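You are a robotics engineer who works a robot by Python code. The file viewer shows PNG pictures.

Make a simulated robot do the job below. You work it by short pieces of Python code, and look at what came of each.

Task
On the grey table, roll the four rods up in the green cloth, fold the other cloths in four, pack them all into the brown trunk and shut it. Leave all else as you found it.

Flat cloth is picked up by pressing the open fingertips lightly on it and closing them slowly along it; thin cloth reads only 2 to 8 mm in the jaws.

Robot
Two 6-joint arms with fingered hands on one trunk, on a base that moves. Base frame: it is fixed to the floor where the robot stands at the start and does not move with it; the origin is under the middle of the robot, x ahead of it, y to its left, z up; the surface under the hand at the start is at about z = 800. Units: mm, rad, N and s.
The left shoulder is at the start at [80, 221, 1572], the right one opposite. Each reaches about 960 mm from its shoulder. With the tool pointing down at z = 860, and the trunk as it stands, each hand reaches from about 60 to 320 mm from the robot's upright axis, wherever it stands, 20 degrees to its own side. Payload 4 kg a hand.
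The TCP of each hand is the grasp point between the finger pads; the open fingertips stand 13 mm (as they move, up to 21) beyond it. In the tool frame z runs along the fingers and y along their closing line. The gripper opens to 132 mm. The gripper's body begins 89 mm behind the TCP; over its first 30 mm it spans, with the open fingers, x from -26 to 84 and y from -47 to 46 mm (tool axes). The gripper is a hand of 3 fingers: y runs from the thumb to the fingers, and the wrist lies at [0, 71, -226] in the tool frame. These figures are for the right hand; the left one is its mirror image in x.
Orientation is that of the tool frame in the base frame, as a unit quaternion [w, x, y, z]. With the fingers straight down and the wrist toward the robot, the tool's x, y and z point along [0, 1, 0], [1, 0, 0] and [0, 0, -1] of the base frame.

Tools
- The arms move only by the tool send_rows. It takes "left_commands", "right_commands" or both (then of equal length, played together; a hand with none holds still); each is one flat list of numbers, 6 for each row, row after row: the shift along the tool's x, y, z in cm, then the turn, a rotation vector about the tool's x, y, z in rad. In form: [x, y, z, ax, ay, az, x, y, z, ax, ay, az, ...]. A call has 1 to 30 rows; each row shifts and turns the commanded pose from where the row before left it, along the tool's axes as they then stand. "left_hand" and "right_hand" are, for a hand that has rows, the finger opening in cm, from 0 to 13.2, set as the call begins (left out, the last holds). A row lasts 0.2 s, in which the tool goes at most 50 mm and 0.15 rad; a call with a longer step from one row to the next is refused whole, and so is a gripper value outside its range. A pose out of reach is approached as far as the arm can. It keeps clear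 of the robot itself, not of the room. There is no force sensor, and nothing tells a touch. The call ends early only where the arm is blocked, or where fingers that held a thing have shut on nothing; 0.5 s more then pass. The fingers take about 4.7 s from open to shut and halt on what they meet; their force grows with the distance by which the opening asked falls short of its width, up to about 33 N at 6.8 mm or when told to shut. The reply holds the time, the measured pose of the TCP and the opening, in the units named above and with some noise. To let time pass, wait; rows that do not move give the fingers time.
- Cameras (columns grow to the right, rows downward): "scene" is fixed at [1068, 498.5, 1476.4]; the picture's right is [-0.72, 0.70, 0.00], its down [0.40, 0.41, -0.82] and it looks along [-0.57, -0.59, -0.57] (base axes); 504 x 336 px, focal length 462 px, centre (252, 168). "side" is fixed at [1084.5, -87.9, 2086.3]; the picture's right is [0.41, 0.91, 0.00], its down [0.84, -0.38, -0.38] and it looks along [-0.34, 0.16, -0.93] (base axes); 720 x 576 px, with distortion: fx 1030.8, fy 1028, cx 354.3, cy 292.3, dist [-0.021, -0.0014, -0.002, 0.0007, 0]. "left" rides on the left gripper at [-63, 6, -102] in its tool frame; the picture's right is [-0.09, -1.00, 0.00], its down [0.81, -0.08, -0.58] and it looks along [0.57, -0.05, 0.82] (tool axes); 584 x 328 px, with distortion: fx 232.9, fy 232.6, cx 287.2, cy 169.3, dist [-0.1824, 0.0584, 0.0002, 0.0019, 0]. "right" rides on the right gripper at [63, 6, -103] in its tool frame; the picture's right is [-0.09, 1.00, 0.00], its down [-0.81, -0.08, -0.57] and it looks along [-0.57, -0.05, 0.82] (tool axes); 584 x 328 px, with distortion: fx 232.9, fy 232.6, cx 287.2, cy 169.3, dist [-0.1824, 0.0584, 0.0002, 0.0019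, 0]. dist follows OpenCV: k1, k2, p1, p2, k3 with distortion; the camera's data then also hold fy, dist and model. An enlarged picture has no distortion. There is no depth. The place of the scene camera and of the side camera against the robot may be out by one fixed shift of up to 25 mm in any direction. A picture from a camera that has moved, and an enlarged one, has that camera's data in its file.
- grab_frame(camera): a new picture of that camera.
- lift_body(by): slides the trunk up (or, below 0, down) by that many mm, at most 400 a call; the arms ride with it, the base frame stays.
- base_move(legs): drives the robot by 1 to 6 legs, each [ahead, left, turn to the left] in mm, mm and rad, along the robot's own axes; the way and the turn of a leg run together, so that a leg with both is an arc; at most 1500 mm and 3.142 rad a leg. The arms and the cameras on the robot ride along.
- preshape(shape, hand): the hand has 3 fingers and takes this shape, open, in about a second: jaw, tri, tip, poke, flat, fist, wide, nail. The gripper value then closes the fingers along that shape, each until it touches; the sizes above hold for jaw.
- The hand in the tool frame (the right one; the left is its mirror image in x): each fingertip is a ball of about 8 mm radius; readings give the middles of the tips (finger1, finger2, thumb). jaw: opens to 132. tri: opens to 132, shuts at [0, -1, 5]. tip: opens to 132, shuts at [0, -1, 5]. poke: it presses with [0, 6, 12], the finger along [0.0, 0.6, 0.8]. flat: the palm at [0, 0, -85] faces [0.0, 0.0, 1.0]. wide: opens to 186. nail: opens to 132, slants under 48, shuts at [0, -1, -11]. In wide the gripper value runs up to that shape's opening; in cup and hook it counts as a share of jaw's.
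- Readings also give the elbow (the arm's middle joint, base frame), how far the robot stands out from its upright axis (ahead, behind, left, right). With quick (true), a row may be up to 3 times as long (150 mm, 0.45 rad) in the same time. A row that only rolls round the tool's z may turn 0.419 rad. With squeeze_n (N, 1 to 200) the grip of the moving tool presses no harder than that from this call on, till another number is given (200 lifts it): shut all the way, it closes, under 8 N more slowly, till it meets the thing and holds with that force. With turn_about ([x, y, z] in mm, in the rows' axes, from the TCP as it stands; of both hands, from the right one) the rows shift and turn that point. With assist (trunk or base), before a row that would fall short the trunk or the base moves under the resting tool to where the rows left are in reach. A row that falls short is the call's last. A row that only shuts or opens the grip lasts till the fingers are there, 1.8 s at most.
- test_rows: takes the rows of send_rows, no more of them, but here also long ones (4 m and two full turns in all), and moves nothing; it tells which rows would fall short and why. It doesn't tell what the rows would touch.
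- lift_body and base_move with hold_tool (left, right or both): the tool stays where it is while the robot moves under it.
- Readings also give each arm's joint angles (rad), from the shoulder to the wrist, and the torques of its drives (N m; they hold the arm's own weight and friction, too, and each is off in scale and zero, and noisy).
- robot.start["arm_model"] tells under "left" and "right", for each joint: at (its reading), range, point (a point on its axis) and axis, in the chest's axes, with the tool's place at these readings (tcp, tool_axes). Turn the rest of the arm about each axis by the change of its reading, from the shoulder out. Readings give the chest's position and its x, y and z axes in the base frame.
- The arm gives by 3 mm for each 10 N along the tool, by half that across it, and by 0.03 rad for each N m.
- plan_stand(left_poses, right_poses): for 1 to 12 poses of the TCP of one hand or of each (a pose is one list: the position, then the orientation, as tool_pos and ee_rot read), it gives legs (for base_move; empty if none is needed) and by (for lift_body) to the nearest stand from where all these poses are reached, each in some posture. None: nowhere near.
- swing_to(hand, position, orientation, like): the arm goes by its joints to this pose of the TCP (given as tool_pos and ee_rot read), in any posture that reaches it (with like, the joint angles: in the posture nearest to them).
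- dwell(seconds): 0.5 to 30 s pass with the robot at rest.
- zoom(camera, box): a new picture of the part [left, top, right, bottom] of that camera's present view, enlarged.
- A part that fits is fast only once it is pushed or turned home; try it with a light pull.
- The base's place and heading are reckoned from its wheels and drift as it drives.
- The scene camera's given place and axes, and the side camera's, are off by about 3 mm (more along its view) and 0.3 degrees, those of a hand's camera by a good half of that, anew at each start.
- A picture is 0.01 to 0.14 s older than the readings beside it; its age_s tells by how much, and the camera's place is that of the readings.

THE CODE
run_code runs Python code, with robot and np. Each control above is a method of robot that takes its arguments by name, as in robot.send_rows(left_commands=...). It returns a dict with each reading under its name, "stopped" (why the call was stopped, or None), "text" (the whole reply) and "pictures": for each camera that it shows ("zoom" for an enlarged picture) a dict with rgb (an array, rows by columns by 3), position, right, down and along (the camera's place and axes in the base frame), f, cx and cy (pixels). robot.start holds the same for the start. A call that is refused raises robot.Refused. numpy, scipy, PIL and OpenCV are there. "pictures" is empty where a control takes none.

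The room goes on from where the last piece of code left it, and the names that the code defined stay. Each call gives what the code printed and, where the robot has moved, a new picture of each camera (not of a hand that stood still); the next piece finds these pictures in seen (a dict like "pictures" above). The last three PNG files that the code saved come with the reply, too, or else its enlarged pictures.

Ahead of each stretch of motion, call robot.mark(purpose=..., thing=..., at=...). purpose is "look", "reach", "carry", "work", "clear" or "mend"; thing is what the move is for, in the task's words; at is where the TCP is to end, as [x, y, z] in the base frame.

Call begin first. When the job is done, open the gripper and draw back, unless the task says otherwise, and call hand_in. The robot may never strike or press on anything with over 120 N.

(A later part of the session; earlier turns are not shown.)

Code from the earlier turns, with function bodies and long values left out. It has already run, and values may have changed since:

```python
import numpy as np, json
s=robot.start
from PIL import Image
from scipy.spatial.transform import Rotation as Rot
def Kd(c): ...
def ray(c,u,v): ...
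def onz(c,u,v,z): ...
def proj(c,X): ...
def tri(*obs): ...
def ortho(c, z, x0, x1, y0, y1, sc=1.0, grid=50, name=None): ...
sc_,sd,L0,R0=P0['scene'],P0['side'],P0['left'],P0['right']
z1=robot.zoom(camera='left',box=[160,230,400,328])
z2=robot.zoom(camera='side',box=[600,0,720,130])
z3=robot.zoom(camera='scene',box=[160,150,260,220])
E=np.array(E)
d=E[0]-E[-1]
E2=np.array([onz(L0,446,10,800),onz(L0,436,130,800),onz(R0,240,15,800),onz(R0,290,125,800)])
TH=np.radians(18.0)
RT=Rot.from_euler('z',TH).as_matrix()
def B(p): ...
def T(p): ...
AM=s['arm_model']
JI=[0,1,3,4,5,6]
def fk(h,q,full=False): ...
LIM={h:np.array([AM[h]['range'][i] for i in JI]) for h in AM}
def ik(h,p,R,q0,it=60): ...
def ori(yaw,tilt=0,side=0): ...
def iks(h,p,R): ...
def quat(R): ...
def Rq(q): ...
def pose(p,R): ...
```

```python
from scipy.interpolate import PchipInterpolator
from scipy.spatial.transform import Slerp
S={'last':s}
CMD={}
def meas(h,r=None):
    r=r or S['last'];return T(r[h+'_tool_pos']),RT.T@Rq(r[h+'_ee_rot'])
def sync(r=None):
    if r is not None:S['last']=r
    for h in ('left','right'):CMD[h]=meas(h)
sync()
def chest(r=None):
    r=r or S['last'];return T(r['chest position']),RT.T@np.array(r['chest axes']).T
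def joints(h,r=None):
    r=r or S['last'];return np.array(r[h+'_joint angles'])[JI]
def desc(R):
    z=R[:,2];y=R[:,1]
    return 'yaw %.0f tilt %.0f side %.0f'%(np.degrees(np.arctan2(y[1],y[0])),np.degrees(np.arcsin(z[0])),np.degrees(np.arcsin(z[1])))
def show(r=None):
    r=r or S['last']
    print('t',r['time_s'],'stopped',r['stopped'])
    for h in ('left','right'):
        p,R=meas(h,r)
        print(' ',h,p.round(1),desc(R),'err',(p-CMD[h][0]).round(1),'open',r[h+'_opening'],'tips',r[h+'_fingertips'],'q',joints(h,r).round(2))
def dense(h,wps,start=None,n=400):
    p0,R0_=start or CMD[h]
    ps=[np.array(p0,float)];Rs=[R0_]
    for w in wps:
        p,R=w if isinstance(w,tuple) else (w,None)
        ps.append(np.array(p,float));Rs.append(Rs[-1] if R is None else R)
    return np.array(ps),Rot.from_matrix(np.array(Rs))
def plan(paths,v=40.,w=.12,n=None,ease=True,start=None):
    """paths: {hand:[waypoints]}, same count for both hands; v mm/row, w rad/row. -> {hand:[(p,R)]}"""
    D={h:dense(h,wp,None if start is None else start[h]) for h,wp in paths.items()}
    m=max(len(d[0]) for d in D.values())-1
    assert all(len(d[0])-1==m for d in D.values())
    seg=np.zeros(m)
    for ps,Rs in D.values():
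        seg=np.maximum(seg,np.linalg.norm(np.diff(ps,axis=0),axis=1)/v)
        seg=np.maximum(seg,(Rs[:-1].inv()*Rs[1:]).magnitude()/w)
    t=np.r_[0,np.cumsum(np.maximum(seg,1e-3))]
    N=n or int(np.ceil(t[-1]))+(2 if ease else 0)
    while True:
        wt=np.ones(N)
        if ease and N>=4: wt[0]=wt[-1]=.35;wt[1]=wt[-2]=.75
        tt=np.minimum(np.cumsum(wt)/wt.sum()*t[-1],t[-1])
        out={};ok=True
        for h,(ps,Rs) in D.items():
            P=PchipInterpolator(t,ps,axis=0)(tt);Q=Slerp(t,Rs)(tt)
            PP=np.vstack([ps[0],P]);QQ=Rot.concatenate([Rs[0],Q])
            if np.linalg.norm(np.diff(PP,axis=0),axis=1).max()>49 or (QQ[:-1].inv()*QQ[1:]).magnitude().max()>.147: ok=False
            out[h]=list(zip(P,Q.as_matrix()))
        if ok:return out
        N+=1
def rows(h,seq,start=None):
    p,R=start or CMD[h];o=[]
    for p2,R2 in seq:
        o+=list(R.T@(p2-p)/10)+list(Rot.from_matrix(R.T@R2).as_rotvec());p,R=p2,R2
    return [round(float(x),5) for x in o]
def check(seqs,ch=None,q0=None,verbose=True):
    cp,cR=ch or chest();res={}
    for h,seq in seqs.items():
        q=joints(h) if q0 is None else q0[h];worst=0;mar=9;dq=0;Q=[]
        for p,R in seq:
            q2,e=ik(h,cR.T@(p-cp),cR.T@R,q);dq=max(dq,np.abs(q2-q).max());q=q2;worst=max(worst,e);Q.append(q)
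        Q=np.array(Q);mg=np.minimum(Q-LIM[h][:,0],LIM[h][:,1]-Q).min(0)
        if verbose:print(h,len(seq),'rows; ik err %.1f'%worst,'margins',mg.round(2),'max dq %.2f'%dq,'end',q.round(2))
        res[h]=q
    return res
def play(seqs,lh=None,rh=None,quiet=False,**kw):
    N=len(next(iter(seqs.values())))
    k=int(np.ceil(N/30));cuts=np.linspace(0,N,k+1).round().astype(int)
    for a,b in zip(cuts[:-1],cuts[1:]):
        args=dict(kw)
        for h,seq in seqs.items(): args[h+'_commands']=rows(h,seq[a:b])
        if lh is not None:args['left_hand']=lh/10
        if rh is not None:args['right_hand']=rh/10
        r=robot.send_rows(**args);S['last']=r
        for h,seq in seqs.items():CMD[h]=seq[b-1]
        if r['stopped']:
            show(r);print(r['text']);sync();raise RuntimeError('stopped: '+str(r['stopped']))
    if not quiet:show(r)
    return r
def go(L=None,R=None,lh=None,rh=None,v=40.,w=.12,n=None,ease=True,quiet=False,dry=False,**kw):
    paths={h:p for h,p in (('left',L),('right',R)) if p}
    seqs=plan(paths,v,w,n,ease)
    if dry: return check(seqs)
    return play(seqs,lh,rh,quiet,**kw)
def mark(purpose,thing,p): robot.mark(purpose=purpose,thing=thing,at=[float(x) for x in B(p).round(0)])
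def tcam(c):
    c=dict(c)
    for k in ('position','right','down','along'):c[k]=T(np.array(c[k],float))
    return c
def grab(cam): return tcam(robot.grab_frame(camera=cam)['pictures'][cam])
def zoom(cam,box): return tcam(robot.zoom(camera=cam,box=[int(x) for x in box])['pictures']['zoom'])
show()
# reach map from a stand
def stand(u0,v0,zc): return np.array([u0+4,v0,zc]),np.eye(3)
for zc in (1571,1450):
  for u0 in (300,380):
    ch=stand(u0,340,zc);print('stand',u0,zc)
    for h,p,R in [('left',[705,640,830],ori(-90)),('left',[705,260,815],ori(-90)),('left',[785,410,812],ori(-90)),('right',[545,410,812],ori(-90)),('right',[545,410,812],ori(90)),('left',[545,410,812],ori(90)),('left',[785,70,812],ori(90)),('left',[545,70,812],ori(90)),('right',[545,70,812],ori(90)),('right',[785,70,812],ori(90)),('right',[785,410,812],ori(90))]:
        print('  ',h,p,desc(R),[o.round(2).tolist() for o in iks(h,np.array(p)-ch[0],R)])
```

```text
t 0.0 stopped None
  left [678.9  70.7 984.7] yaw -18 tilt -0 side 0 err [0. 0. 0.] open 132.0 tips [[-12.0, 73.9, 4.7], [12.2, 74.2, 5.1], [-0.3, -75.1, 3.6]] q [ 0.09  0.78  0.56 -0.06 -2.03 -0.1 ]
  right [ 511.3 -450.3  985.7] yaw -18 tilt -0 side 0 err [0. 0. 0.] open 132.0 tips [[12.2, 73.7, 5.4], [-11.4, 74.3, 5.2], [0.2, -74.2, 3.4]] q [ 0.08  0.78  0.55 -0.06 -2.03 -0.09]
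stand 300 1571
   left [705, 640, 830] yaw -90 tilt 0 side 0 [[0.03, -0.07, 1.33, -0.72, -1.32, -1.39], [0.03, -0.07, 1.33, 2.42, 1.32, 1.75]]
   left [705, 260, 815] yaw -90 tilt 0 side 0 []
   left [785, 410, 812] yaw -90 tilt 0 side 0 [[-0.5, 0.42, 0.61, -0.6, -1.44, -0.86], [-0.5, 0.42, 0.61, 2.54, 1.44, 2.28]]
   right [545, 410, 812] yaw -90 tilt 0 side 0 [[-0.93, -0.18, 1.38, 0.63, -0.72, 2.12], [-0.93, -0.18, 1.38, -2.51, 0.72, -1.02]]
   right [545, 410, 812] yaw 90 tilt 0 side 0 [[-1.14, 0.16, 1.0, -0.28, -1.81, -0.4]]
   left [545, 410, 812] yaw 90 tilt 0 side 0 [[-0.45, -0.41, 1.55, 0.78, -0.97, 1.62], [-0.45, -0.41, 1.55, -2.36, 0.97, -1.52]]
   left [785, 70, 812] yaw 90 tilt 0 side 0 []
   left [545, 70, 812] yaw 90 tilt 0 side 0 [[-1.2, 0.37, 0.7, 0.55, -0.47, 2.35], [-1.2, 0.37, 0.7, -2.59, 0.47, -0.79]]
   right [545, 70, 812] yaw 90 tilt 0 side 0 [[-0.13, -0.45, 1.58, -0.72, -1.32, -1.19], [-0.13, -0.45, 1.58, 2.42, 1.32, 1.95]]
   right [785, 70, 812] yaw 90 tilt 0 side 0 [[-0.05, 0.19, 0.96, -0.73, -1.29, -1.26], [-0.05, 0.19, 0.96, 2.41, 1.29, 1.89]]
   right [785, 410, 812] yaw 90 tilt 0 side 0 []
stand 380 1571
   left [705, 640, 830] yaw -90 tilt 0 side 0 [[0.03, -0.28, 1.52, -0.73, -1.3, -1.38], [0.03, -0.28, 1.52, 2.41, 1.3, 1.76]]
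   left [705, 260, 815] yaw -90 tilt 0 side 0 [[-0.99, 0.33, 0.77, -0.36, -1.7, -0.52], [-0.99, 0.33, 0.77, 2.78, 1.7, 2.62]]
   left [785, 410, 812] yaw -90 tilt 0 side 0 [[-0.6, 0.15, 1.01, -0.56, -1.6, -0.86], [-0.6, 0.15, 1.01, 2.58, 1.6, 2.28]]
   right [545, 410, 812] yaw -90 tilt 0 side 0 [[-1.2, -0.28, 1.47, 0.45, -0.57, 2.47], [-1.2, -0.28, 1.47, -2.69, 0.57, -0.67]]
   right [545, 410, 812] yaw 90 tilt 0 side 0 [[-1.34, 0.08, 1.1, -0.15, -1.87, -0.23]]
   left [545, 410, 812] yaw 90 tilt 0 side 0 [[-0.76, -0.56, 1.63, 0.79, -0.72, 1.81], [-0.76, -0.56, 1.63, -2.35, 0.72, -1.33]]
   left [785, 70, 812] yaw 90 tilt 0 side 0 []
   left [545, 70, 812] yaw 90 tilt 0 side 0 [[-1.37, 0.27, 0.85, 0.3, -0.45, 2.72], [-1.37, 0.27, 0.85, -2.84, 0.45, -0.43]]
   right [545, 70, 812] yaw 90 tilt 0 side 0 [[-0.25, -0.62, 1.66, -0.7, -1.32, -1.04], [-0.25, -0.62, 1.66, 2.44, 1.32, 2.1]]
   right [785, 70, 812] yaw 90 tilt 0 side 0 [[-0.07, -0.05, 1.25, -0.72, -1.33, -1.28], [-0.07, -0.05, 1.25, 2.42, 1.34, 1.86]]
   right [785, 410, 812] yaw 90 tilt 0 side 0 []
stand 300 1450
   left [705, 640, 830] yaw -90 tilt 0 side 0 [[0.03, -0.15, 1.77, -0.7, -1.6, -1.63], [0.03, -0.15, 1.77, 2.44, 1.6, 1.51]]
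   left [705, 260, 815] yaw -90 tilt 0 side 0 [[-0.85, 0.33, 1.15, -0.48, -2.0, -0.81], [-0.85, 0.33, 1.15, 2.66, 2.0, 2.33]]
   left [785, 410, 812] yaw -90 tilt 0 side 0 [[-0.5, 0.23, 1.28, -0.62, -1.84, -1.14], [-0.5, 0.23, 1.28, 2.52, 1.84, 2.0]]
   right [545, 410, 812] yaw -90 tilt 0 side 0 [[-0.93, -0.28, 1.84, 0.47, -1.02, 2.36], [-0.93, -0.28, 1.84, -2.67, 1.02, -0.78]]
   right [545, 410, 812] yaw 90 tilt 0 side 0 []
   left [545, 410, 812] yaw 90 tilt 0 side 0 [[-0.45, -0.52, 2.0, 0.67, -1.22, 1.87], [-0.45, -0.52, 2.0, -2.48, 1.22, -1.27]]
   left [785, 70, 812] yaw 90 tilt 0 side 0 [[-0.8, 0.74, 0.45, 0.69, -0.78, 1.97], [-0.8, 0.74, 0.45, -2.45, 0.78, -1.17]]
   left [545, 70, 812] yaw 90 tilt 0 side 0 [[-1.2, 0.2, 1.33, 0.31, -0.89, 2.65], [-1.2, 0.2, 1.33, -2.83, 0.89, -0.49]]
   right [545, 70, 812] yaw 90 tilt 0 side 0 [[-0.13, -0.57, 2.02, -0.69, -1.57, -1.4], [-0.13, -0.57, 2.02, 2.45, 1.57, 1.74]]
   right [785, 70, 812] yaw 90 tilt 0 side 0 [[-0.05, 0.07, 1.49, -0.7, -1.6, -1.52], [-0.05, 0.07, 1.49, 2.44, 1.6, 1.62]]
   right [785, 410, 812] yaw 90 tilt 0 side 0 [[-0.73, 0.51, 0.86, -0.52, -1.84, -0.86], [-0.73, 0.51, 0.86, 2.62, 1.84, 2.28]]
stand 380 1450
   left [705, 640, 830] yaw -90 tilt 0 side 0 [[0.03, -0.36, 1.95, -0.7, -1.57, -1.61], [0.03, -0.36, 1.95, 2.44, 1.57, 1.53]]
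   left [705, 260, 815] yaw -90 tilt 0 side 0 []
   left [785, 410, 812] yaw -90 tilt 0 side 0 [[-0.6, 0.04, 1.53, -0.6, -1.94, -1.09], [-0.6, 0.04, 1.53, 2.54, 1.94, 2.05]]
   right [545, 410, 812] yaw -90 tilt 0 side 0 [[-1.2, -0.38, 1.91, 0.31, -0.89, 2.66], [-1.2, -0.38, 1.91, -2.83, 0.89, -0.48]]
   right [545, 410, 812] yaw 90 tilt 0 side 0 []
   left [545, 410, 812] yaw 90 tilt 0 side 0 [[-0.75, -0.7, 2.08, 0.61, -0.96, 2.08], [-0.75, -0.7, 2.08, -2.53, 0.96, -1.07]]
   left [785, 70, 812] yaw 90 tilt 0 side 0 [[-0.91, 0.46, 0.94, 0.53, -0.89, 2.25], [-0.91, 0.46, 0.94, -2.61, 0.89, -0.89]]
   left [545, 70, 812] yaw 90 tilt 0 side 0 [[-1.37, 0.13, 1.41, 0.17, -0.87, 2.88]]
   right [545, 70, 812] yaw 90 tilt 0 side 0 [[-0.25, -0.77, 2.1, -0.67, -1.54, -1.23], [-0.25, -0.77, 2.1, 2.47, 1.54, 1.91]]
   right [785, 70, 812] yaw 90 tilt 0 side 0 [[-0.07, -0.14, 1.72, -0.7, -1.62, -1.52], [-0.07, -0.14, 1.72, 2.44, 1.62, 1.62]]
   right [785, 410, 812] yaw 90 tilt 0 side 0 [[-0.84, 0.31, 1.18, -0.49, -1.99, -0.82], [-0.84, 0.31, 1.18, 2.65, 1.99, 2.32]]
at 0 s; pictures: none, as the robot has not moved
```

```python
def rob(p,yaw,tilt=0,side=0):
    # pose given in the robot's present frame -> table frame
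    x,y,hd=S['last']['robot x, y, heading'];A=RT.T@Rot.from_euler('z',hd).as_matrix()
    return (T([x,y,0])+A@np.array(p,float),A@ori(yaw,tilt,side))
Lw=[rob([545,305,995],-35,8),rob([445,305,1030],-90)]
Rw=[rob([520,-220,1000],70,8),rob([390,-130,1060],155)]
sq=plan({'left':Lw,'right':Rw},v=40,w=.135)
check(sq)
r=robot.test_rows(left_commands=rows('left',sq['left']),right_commands=rows('right',sq['right']));print(r['text'])
for h in sq:
    for p,R in sq[h][::3]: print(h,p.round(0),(p+R@[0,83,13]).round(0),(p+R@[0,-83,13]).round(0))
```

```text
left 23 rows; ik err 33.7 margins [1.78 1.13 0.49 2.15 0.   1.22] max dq 0.12 end [ 0.04 -0.02  1.88 -0.71 -1.76 -1.78]
right 23 rows; ik err 33.0 margins [1.42 0.9  0.38 2.16 0.   0.68] max dq 0.15 end [-0.45 -0.25  2.19 -0.53 -1.46 -2.33]
left hand would fall short: row 2, 3, 4, 5, 6, 7, 8, 9, 10, 11, 12, 13, 14, 15, 16, 17, 18, 19, 20, 21, 22 (row 2: joint 5 at its end (1 is at the shoulder); short by 8.0 mm and 0.052 rad; another posture of the arm reaches the last pose; with assist the robot looks for a place from which the rows are in reach)
right hand would fall short: row 1, 2, 3, 4, 5, 6, 7, 8, 9, 10, 11, 13 (row 1: joint 5 at its end (1 is at the shoulder); short by 3.0 mm and 0.035 rad; another posture of the arm reaches the last pose; with assist the robot looks for a place from which the rows are in reach)
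left fingertips at the last pose, as now bent (base frame): [[433.0, 230.0, 1027.0], [457.0, 231.0, 1027.0], [445.0, 380.0, 1028.0]]
right fingertips at the last pose, as now bent (base frame): [[318.0, -110.0, 1056.0], [328.0, -88.0, 1056.0], [458.0, -162.0, 1057.0]]
left [677.  73. 985.] [755.  46. 972.] [598. 100. 972.]
left [660.  90. 986.] [732.  49. 977.] [588. 130. 970.]
left [640. 106. 990.] [704.  52. 983.] [578. 159. 970.]
left [618. 119. 994.] [671.  54. 990.] [569. 183. 972.]
left [ 596.  129. 1000.] [632.  54. 994.] [562. 204. 980.]
left [ 572.  139. 1008.] [589.  57. 999.] [558. 220. 991.]
left [ 547.  146. 1018.] [ 543.   63. 1007.] [ 552.  229. 1003.]
left [ 523.  151. 1029.] [ 500.   71. 1016.] [ 546.  231. 1015.]
right [ 508. -448.  986.] [ 588. -470.  973.] [ 428. -426.  973.]
right [ 484. -427.  988.] [ 567. -421.  977.] [ 402. -434.  972.]
right [ 458. -402.  992.] [ 534. -366.  984.] [ 385. -440.  975.]
right [ 433. -375.  999.] [ 489. -314.  990.] [ 380. -438.  982.]
right [ 408. -347. 1008.] [ 437. -269.  997.] [ 382. -425.  993.]
right [ 383. -315. 1021.] [ 380. -232. 1008.] [ 387. -398. 1008.]
right [ 358. -282. 1039.] [ 325. -206. 1025.] [ 393. -357. 1027.]
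right [ 336. -249. 1057.] [ 278. -190. 1044.] [ 394. -309. 1045.]
at 0 s; pictures: scene, side
```

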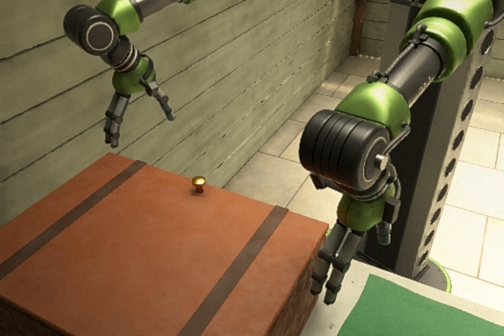

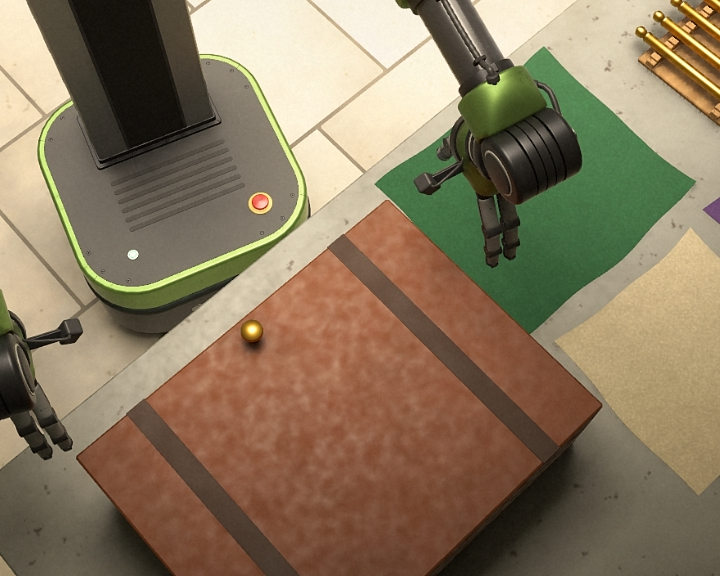

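```python
def fkT(h,q,ch=None):
    cp,cR=ch or chest();p,R=fk(h,q);return cp+cR@p,cR@R
def ikT(h,pose_,q0,ch=None):
    cp,cR=ch or chest();return ik(h,cR.T@(pose_[0]-cp),cR.T@pose_[1],q0)
def jway(h,qs,goal=None,k=8):
    """waypoints along a joint-space path; model offsets at both ends are blended out"""
    qs=np.array(qs);t=np.linspace(0,1,len(qs));f=PchipInterpolator(t,qs,axis=0)
    p0,R0_=fkT(h,qs[0]);dp=CMD[h][0]-p0;dr=Rot.from_matrix(CMD[h][1]@R0_.T).as_rotvec();o=[]
    for a in np.linspace(0,1,k+1)[1:]:
        p,R=fkT(h,f(a));o.append((p+(1-a)*dp,Rot.from_rotvec((1-a)*dr).as_matrix()@R))
    if goal is not None:o[-1]=goal
    return o
gl=rob([445,305,1030],-90);gr=rob([390,-130,1060],155)
ql,_=ikT('left',gl,[0.04,-0.02,1.88,-0.71,-1.76,-1.78]);qr,_=ikT('right',gr,[-0.45,-0.25,2.19,-0.53,-1.46,-2.33])
def via(q0,q1,d5): 
    m=(q0+q1)/2;m[4]+=d5;return [q0,m,q1]
Lw=jway('left',via(joints('left'),ql,.06),gl);Rw=jway('right',via(joints('right'),qr,.03),gr)
sq=plan({'left':Lw,'right':Rw},v=40,w=.135)
check(sq)
r=robot.test_rows(left_commands=rows('left',sq['left']),right_commands=rows('right',sq['right']));print(r['text'])
for h in sq:
    for p,R in sq[h][::2]: print(h,p.round(0),(p+R@[0,83,13]).round(0),(p+R@[0,-83,13]).round(0))
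```

```text
left 23 rows; ik err 0.0 margins [1.78 1.13 0.44 2.15 0.04 1.22] max dq 0.08 end [ 0.04 -0.02  1.88 -0.71 -1.76 -1.78]
right 23 rows; ik err 0.0 margins [1.42 0.9  0.38 2.34 0.04 0.68] max dq 0.11 end [-0.45 -0.25  2.19 -0.53 -1.46 -2.33]
every row is in reach
left fingertips at the last pose, as now bent (base frame): [[433.0, 231.0, 1026.0], [457.0, 231.0, 1026.0], [445.0, 380.0, 1027.0]]
right fingertips at the last pose, as now bent (base frame): [[318.0, -110.0, 1056.0], [328.0, -88.0, 1056.0], [458.0, -162.0, 1057.0]]
left [680.  70. 983.] [758.  42. 971.] [602.  97. 969.]
left [684.  67. 974.] [759.  29. 968.] [611. 103. 954.]
left [683.  65. 968.] [752.  16. 968.] [618. 111. 943.]
left [680.  65. 966.] [739.   5. 970.] [624. 120. 936.]
left [670.  67. 966.] [719.  -1. 973.] [624. 129. 933.]
left [656.  72. 968.] [694.  -3. 976.] [621. 141. 936.]
left [638.  79. 973.] [664.  -0. 979.] [615. 154. 942.]
left [616.  90. 981.] [630.   7. 984.] [605. 168. 951.]
left [593. 104. 990.] [595.  20. 991.] [593. 184. 965.]
left [ 566.  120. 1003.] [557.  37. 999.] [577. 201. 982.]
left [ 537.  140. 1020.] [ 517.   59. 1009.] [ 557.  220. 1004.]
left [ 520.  152. 1030.] [ 494.   73. 1017.] [ 545.  231. 1017.]
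right [ 515. -445.  983.] [ 595. -467.  971.] [ 435. -422.  968.]
right [ 530. -417.  971.] [ 614. -423.  967.] [ 450. -411.  948.]
right [ 537. -384.  962.] [ 620. -369.  968.] [ 460. -396.  932.]
right [ 537. -350.  960.] [ 613. -316.  973.] [ 468. -380.  923.]
right [ 527. -318.  960.] [ 590. -265.  979.] [ 471. -364.  918.]
right [ 509. -289.  965.] [ 555. -222.  985.] [ 468. -348.  921.]
right [ 484. -265.  972.] [ 510. -188.  991.] [ 462. -334.  929.]
right [ 454. -248.  983.] [ 459. -166.  998.] [ 452. -322.  944.]
right [ 420. -238.  998.] [ 404. -156. 1006.] [ 439. -313.  964.]
right [ 386. -236. 1017.] [ 350. -160. 1018.] [ 422. -307.  992.]
right [ 352. -239. 1043.] [ 299. -175. 1035.] [ 404. -302. 1026.]
right [ 333. -245. 1060.] [ 272. -189. 1047.] [ 394. -302. 1047.]
at 0 s; pictures: scene, side
```

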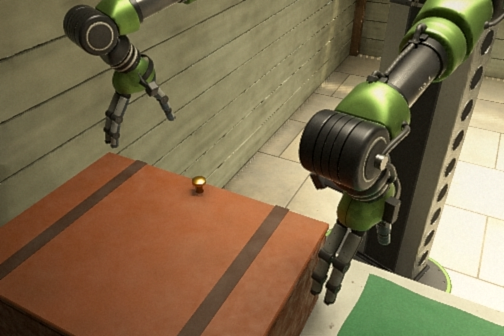

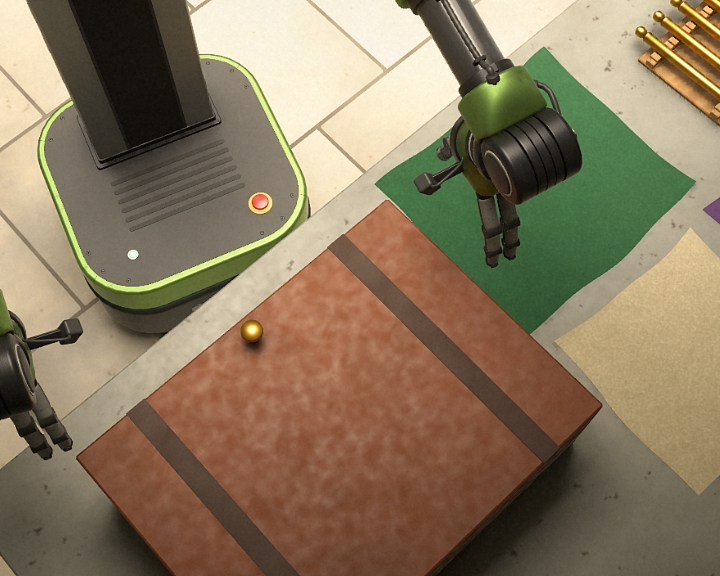

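```python
def via2(q0,q1,fr,add):
    fr=np.array(fr);m=q0+(q1-q0)*fr+np.array(add);return [q0,m,q1]
Lw=jway('left',via2(joints('left'),ql,[.5,.6,.62,.5,.5,.45],[.12,0,0,0,.03,0]),gl)
Rw=jway('right',via2(joints('right'),qr,[.4,.72,.72,.5,.5,.45],[0,0,0,0,0,0]),gr)
sq=plan({'left':Lw,'right':Rw},v=40,w=.135)
check(sq)
r=robot.test_rows(left_commands=rows('left',sq['left']),right_commands=rows('right',sq['right']));print(r['text'])
for h in sq:
    for p,R in sq[h][::2]: print(h,p.round(0),(p+R@[0,83,13]).round(0),(p+R@[0,-83,13]).round(0))
```

```text
left 24 rows; ik err 0.0 margins [1.68 1.13 0.46 2.15 0.03 1.22] max dq 0.12 end [ 0.04 -0.02  1.88 -0.71 -1.76 -1.78]
right 24 rows; ik err 0.0 margins [1.42 0.9  0.38 2.34 0.03 0.68] max dq 0.17 end [-0.45 -0.25  2.19 -0.53 -1.46 -2.33]
every row is in reach
left fingertips at the last pose, as now bent (base frame): [[433.0, 231.0, 1026.0], [457.0, 231.0, 1026.0], [445.0, 380.0, 1027.0]]
right fingertips at the last pose, as now bent (base frame): [[318.0, -110.0, 1056.0], [328.0, -88.0, 1056.0], [458.0, -162.0, 1057.0]]
left [681.  75. 983.] [760.  48. 971.] [603. 102. 968.]
left [689.  93. 975.] [766.  60. 971.] [615. 126. 953.]
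left [689. 110. 973.] [761.  68. 976.] [620. 150. 944.]
left [683. 123. 974.] [750.  72. 982.] [623. 171. 941.]
left [670. 133. 979.] [729.  73. 989.] [619. 188. 943.]
left [653. 141. 985.] [703.  73. 995.] [611. 204. 949.]
left [634. 146. 991.] [ 672.   72. 1000.] [601. 215. 958.]
left [612. 148. 998.] [ 639.   68. 1004.] [590. 223. 968.]
left [ 589.  148. 1006.] [ 603.   66. 1007.] [579. 227. 979.]
left [ 566.  149. 1014.] [ 567.   65. 1010.] [567. 230. 992.]
left [ 543.  150. 1022.] [ 531.   67. 1013.] [ 556.  231. 1004.]
left [ 524.  151. 1029.] [ 500.   71. 1016.] [ 547.  231. 1015.]
right [ 513. -446.  981.] [ 593. -469.  970.] [ 433. -424.  966.]
right [ 516. -425.  962.] [ 600. -433.  963.] [ 437. -416.  936.]
right [ 509. -395.  961.] [ 592. -384.  973.] [ 434. -404.  925.]
right [ 494. -363.  965.] [ 570. -333.  985.] [ 427. -389.  922.]
right [ 473. -332.  980.] [ 537. -284. 1004.] [ 418. -374.  932.]
right [ 450. -304.  995.] [ 500. -241. 1019.] [ 410. -361.  947.]
right [ 427. -281. 1008.] [ 459. -207. 1029.] [ 404. -349.  963.]
right [ 403. -264. 1021.] [ 415. -182. 1036.] [ 398. -338.  981.]
right [ 379. -252. 1033.] [ 371. -169. 1041.] [ 393. -328. 1000.]
right [ 358. -245. 1043.] [ 331. -165. 1044.] [ 389. -319. 1017.]
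right [ 343. -244. 1052.] [ 298. -173. 1045.] [ 390. -311. 1033.]
right [ 334. -245. 1059.] [ 276. -185. 1047.] [ 393. -303. 1045.]
at 0 s; pictures: scene, side
```

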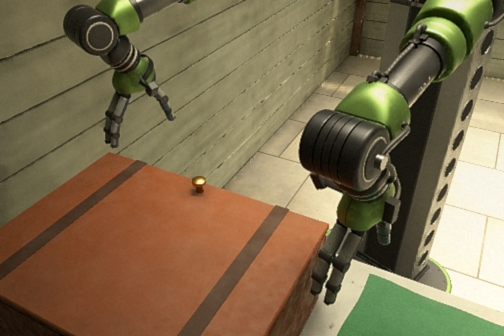

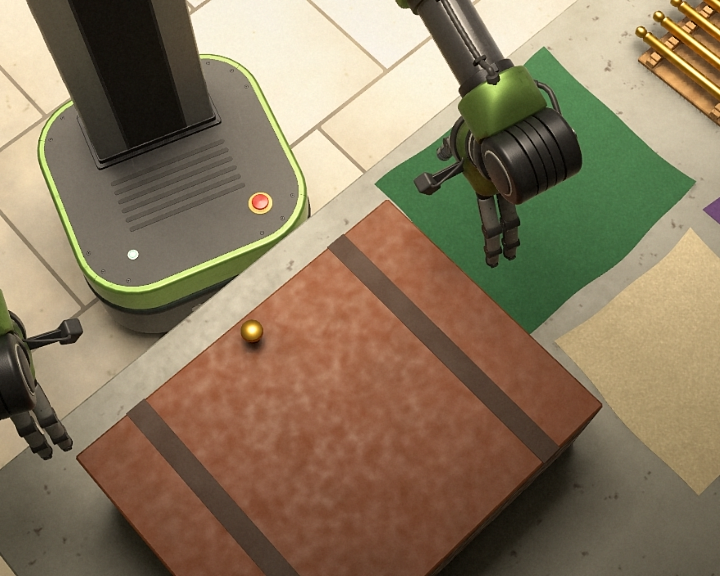

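```python
mark('reach','rods',[705,545,1030])
r=play(sq,lh=26,rh=36)
pre={h:grab(h) for h in ('left','right')}
def legto(u,v,hd=0.):
    x,y,h0=S['last']['robot x, y, heading'];D=B([u,v,0])[:2]-[x,y];th=TH+np.radians(hd)-h0
    a=-(h0+th/2);k=1/np.sinc(th/2/np.pi)
    return [float(k*(np.cos(a)*D[0]-np.sin(a)*D[1])),float(k*(np.sin(a)*D[0]+np.cos(a)*D[1])),float(th)]
def drive(*targets):
    # each target (u,v); only the first may turn
    legs=[legto(*targets[0])]
    for a,b in zip(targets[:-1],targets[1:]):legs.append([float(b[0]-a[0]),float(b[1]-a[1]),0.])
    r=robot.base_move(legs=legs);sync(r);x,y,hd=r['robot x, y, heading'];print('base',T([x,y,0]).round(1),np.degrees(hd-TH).round(2));show(r);return r
print(legto(260,240))
r=drive((260,240))
```

```text
t 6.2 stopped None
  left [ 517.2  152.3 1031.6] yaw -108 tilt 0 side 0 err [-2.6  0.7  1.6] open 25.8 tips [[-11.2, 21.8, 5.8], [11.3, 20.9, 4.3], [-0.7, -22.2, 3.5]] q [ 0.04 -0.04  1.9  -0.72 -1.77 -1.78]
  right [ 330.2 -244.6 1061.1] yaw 137 tilt 0 side 0 err [-2.9  0.5  1.1] open 34.2 tips [[11.9, 26.0, 5.6], [-11.9, 26.8, 5.6], [-0.5, -26.5, 4.5]] q [-0.46 -0.26  2.2  -0.53 -1.47 -2.32]
[217.71095953780065, 279.4545804332515, 0.3141592653589793]
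base [260.6 241.2   0. ] -0.07
t 9.4 stopped None
  left [ 703.7  549.3 1031.9] yaw -90 tilt 0 side 0 err [0. 0. 0.] open 25.8 tips [[-11.2, 21.8, 5.8], [11.3, 20.9, 4.3], [-0.7, -22.2, 3.5]] q [ 0.04 -0.04  1.9  -0.72 -1.77 -1.78]
  right [ 649.1  113.9 1061.3] yaw 155 tilt 0 side 0 err [0. 0. 0.] open 34.2 tips [[11.9, 26.0, 5.6], [-11.9, 26.8, 5.6], [-0.5, -26.5, 4.5]] q [-0.46 -0.26  2.2  -0.53 -1.47 -2.32]
at 9 s; pictures: scene, right, left, side
```

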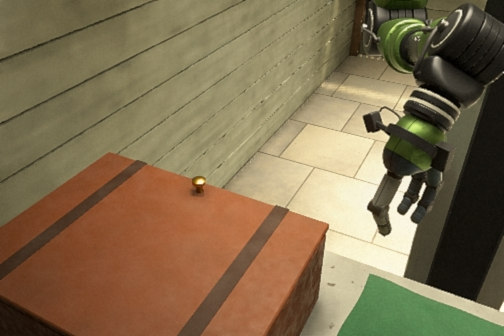

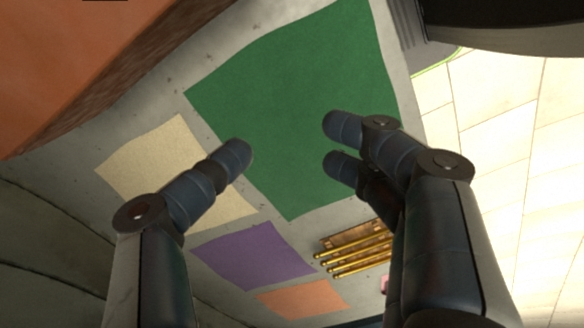

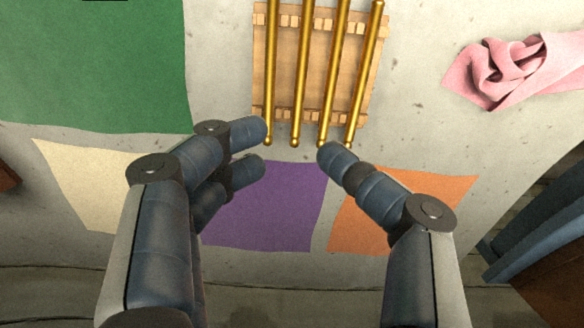

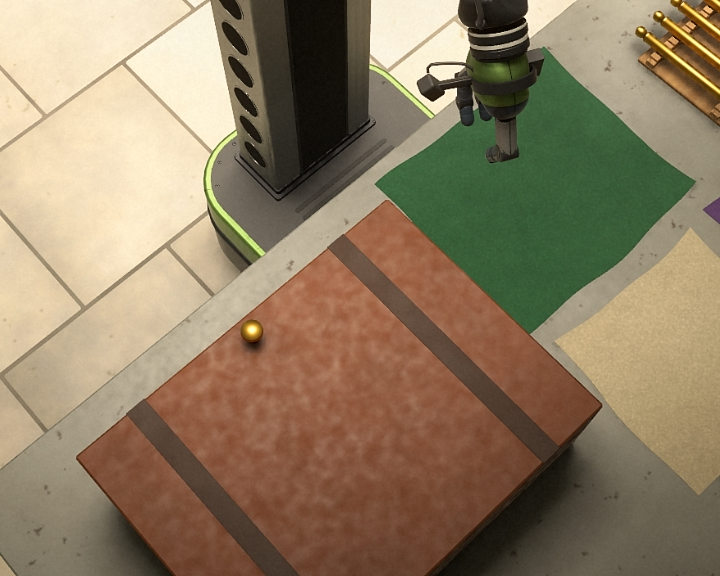

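```python
cl=tcam(seen['left']);cr=tcam(seen['right']);cs=tcam(seen['side']);cc=tcam(seen['scene'])
ortho(cl,800,480,1320,100,1150,1.1,50,'a.png')
ortho(cr,800,450,1250,-50,1050,1.1,50,'b.png')
z=zoom('left',[420,10,584,130]);Image.fromarray(z['rgb']).resize((1168,654),Image.LANCZOS).save('c.png')
```

```text
at 9 s; pictures: a.png, b.png, c.png
```

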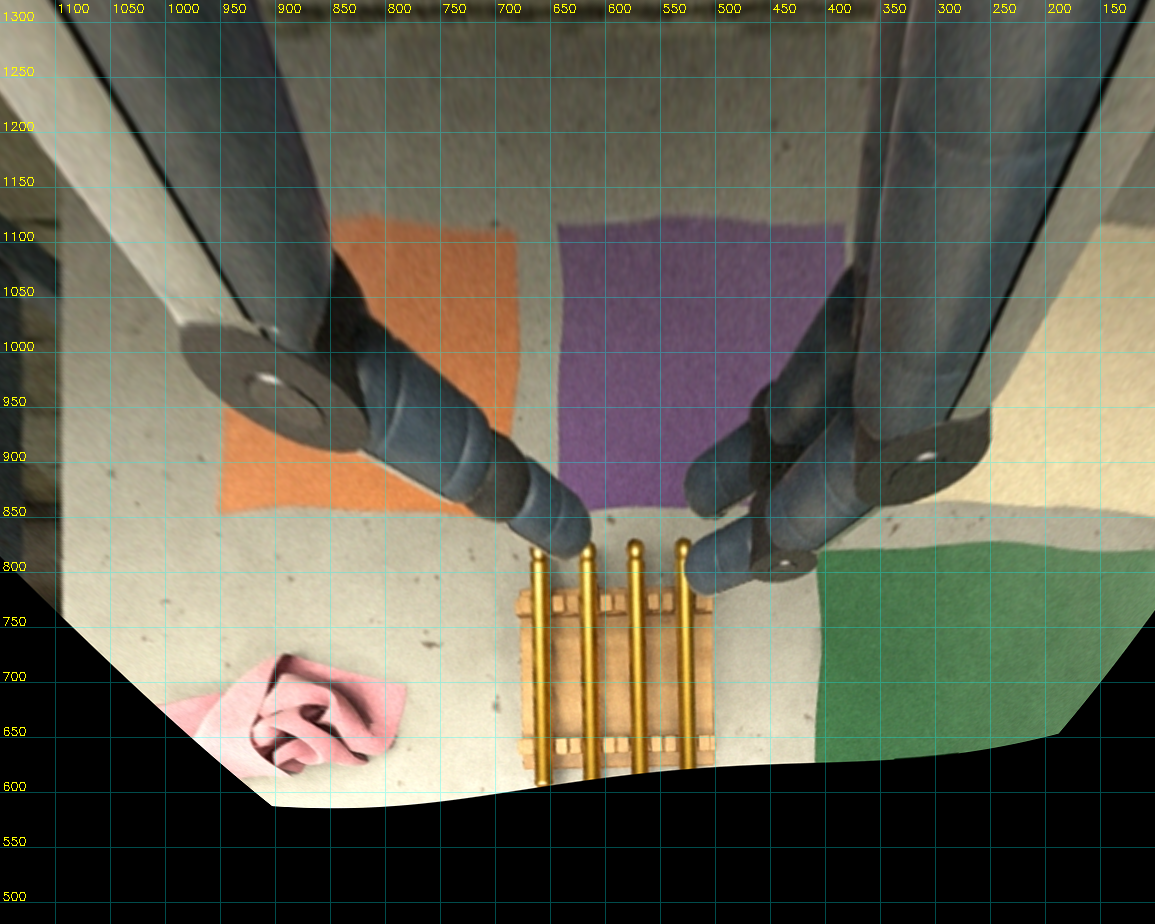

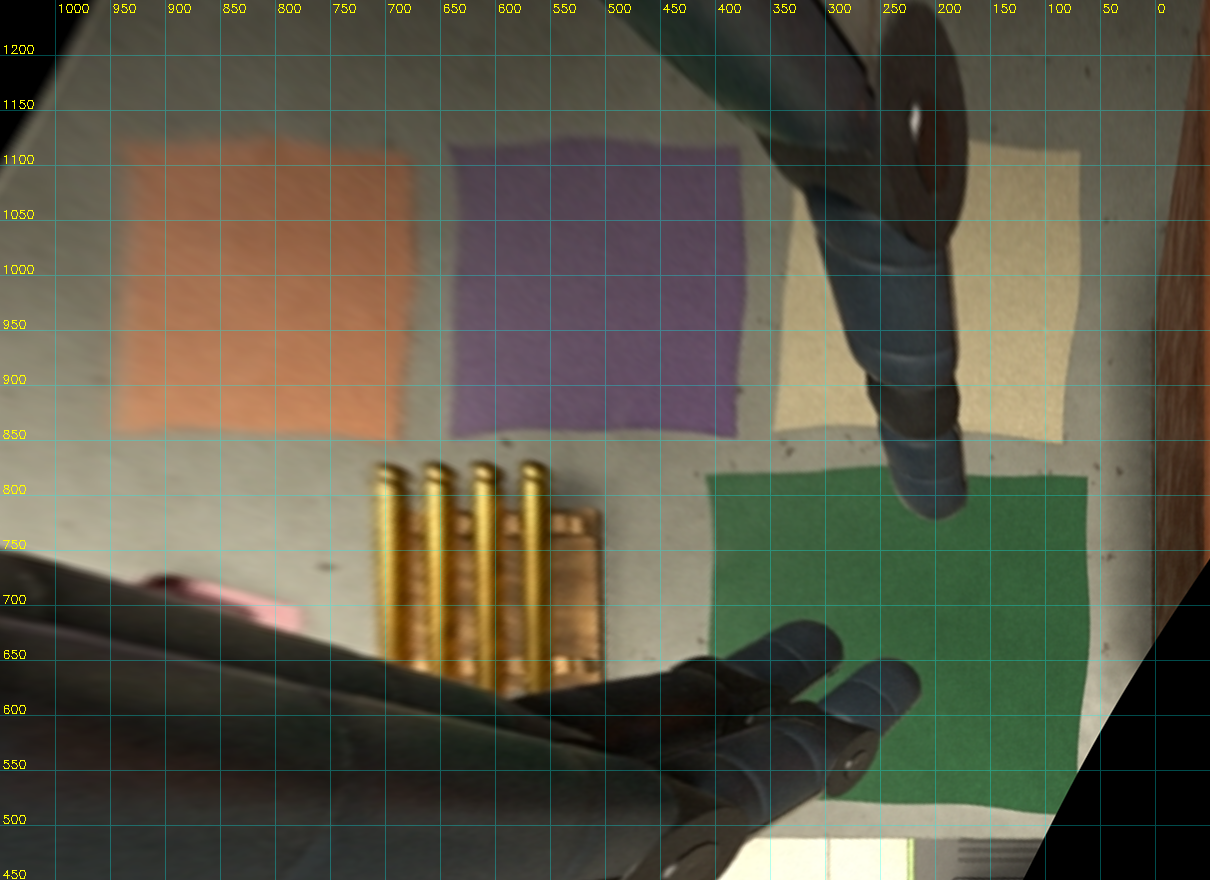

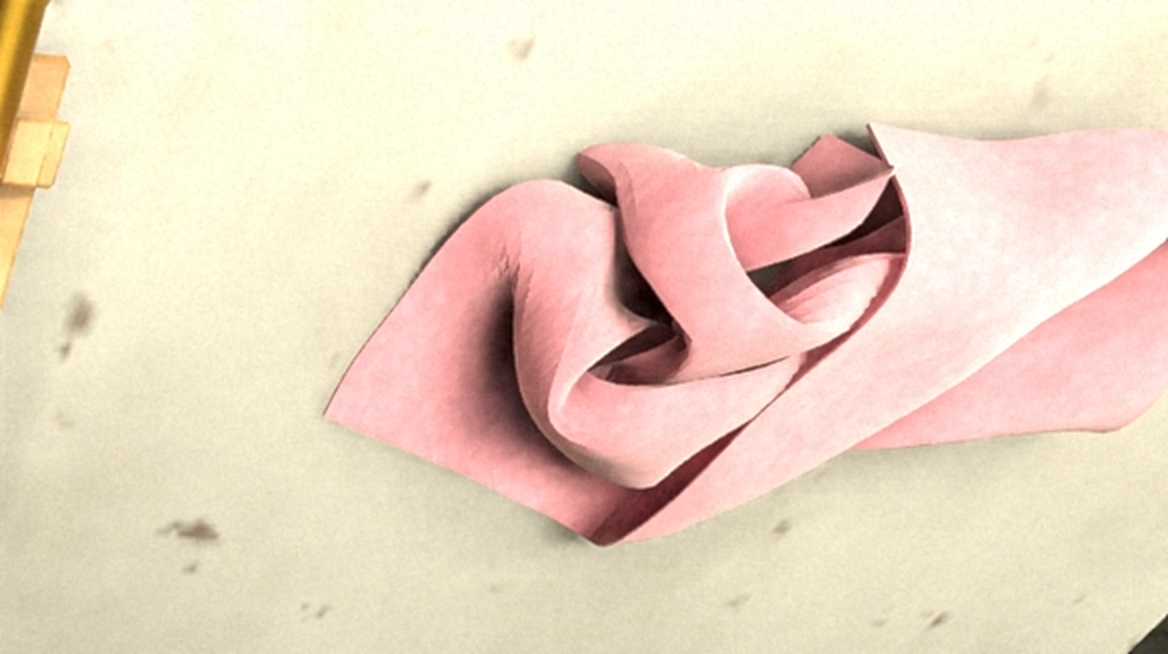

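```python
za=zoom('left',[235,0,405,160]);zb=zoom('right',[300,205,400,290])
def sv(c,name,k=2): Image.fromarray(c['rgb']).resize((int(c['rgb'].shape[1]*k),int(c['rgb'].shape[0]*k)),Image.LANCZOS).save(name)
sv(za,'a.png');sv(zb,'b.png');print(za['rgb'].shape,zb['rgb'].shape)
```

```text
(327, 584, 3) (327, 584, 3)
at 9 s; pictures: a.png, b.png
```

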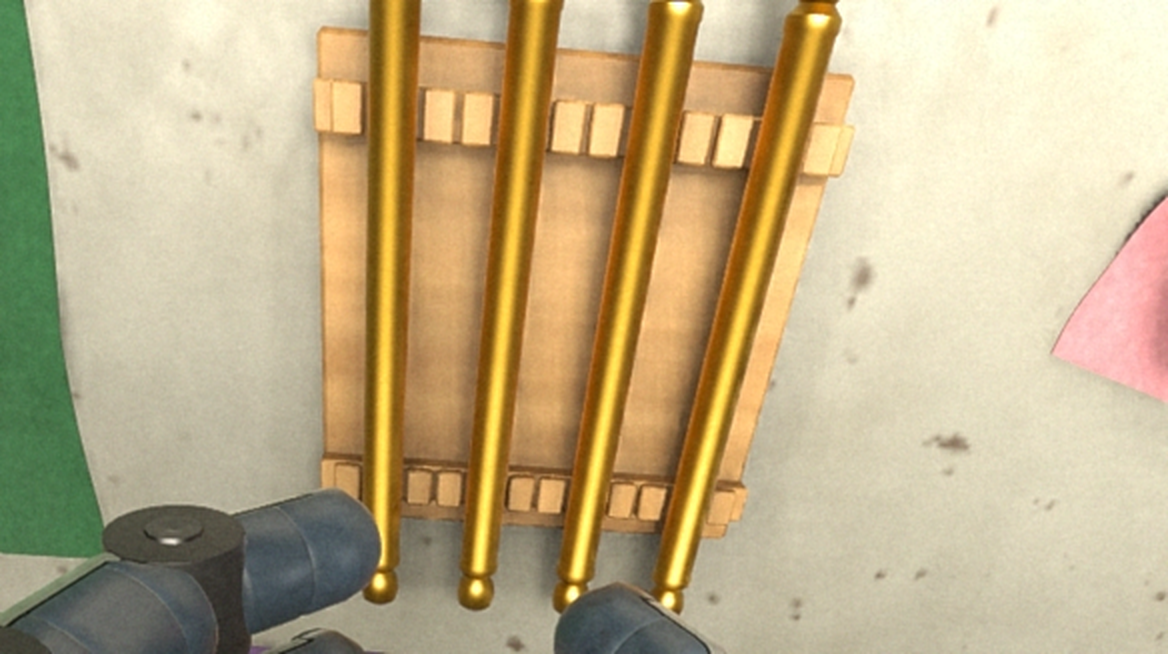

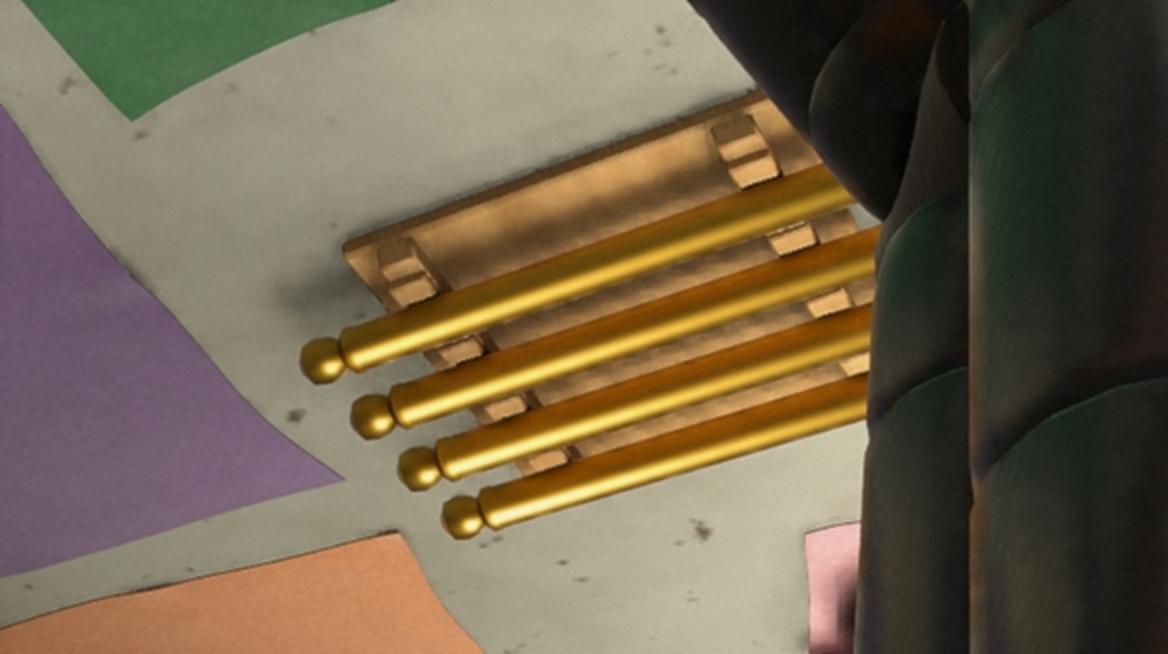

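```python
def t2(c1,a,c2,b,k=2): return tri((c1,a[0]/k-.25,a[1]/k-.25),(c2,b[0]/k-.25,b[1]/k-.25))
for a,b in [((379,585),(323,360)),((476,591),(372,416)),((571,596),(419,468)),((667,601),(463,517))]: print('ball',t2(za,a,zb,b))
print('pink corner',t2(za,(1051,353),zb,(806,533)))
print('stain',t2(za,(948,442),zb,(701,531)), t2(za,(515,643),zb,(296,414)))
print('green corner',t2(za,(110,558),zb,(132,122)))
zr=828
for a,b in [((370,10),(420,10)),((508,10),(558,10)),((650,20),(700,20)),((786,30),(836,30))]:
    A=onz(za,a[0]/2,a[1]/2,zr);Bq=onz(za,b[0]/2,b[1]/2,zr);print(((A+Bq)/2).round(1),np.linalg.norm(A-Bq).round(1))
print('end of shaft rod4',onz(za,815/2,12/2,zr), onz(za,673/2,585/2,zr))
zs=tcam(z2['pictures']['zoom']);zl=tcam(z1['pictures']['zoom'])
print('near balls',tri((zs,362,143),(zl,492,154)),tri((zs,442,73),(zl,493,173)))
print('far ball by zl',onz(zl,292,179,zr),'near',onz(zl,492,154,zr))
```

```text
ball (array([807.9, 530. , 824.4]), [0.3, 0.3])
ball (array([807.4, 571.1, 823.9]), [0.1, 0.1])
ball (array([806.3, 611.6, 823.7]), [0.1, 0.1])
ball (array([805.4, 653.2, 823.1]), [0.4, 0.4])
pink corner (array([696.9, 783. , 798. ]), [0.0, 0.0])
stain (array([734.9, 758.9, 797.9]), [0.6, 0.6]) (array([848.3, 595.3, 796.9]), [0.1, 0.1])
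green corner (array([817.8, 409.9, 801.6]), [0.5, 0.5])
[620.2 526.5 828. ] 14.3
[616.5 565.9 828. ] 14.3
[614.8 607.  828. ] 14.4
[613.3 646.9 828. ] 14.5
end of shaft rod4 [609.22969973 646.60733279 828.        ] [794.92323612 652.33697985 828.        ]
near balls (array([600.8, 522.1, 825.7]), [3.6, 3.6]) (array([599.6, 564.7, 823.6]), [3.4, 3.4])
far ball by zl [801.24890636 524.17857331 828.        ] near [597.66781662 520.11328966 828.        ]
at 9 s; pictures: none, as the robot has not moved
```

```python
z=zoom('scene',[330,100,480,250]);sv(z,'a.png',2)
```

```text
at 9 s; pictures: a.png
```

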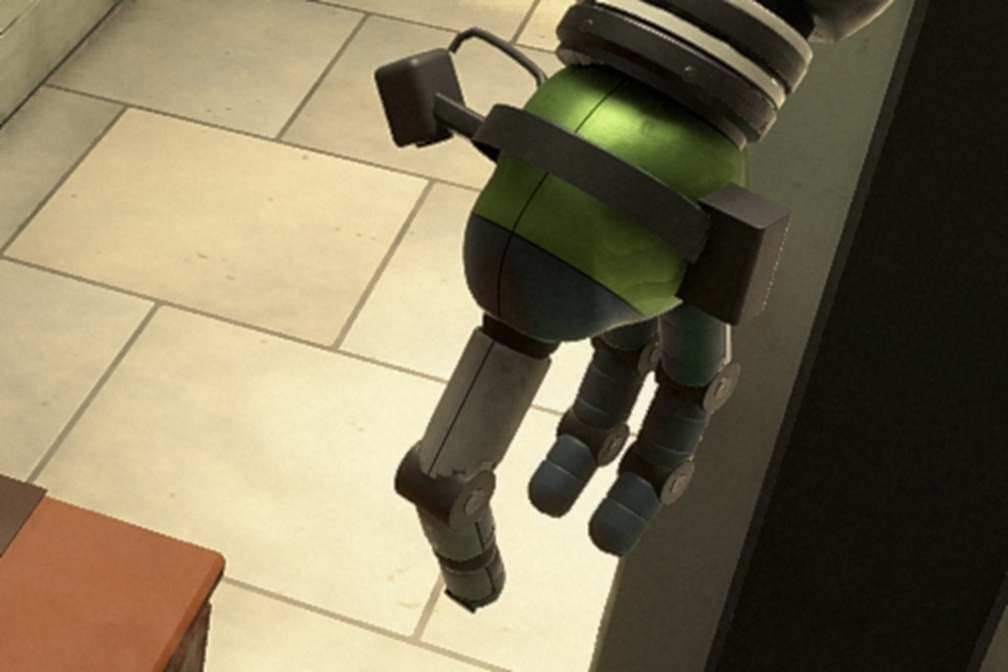

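```python
RODV=[528,568.5,609.6,650.6];RU=703
Rrod=ori(-88.7)
mark('reach','rod 1',[RU,RODV[0],830])
go(L=[([RU,RODV[0],930],Rrod),([RU,RODV[0]-1,868],Rrod)],v=42)
c=grab('left');ortho(c,824.5,640,860,470,690,4,10,'a.png')
```

```text
t 11.1 stopped None
  left [703.3 527.1 867.8] yaw -89 tilt -0 side 0 err [ 0.3  0.1 -0.2] open 25.8 tips [[-11.2, 21.8, 5.8], [11.3, 20.9, 4.3], [-0.7, -22.2, 3.5]] q [-0.03 -0.    1.38 -0.7  -1.46 -1.41]
  right [ 649.6  114.3 1061.2] yaw 155 tilt 0 side 0 err [ 0.6  0.4 -0.1] open 34.2 tips [[11.9, 26.0, 5.6], [-11.9, 26.8, 5.6], [-0.5, -26.5, 4.5]] q [-0.46 -0.26  2.2  -0.53 -1.47 -2.32]
at 11 s; pictures: scene, left, side, a.png
```

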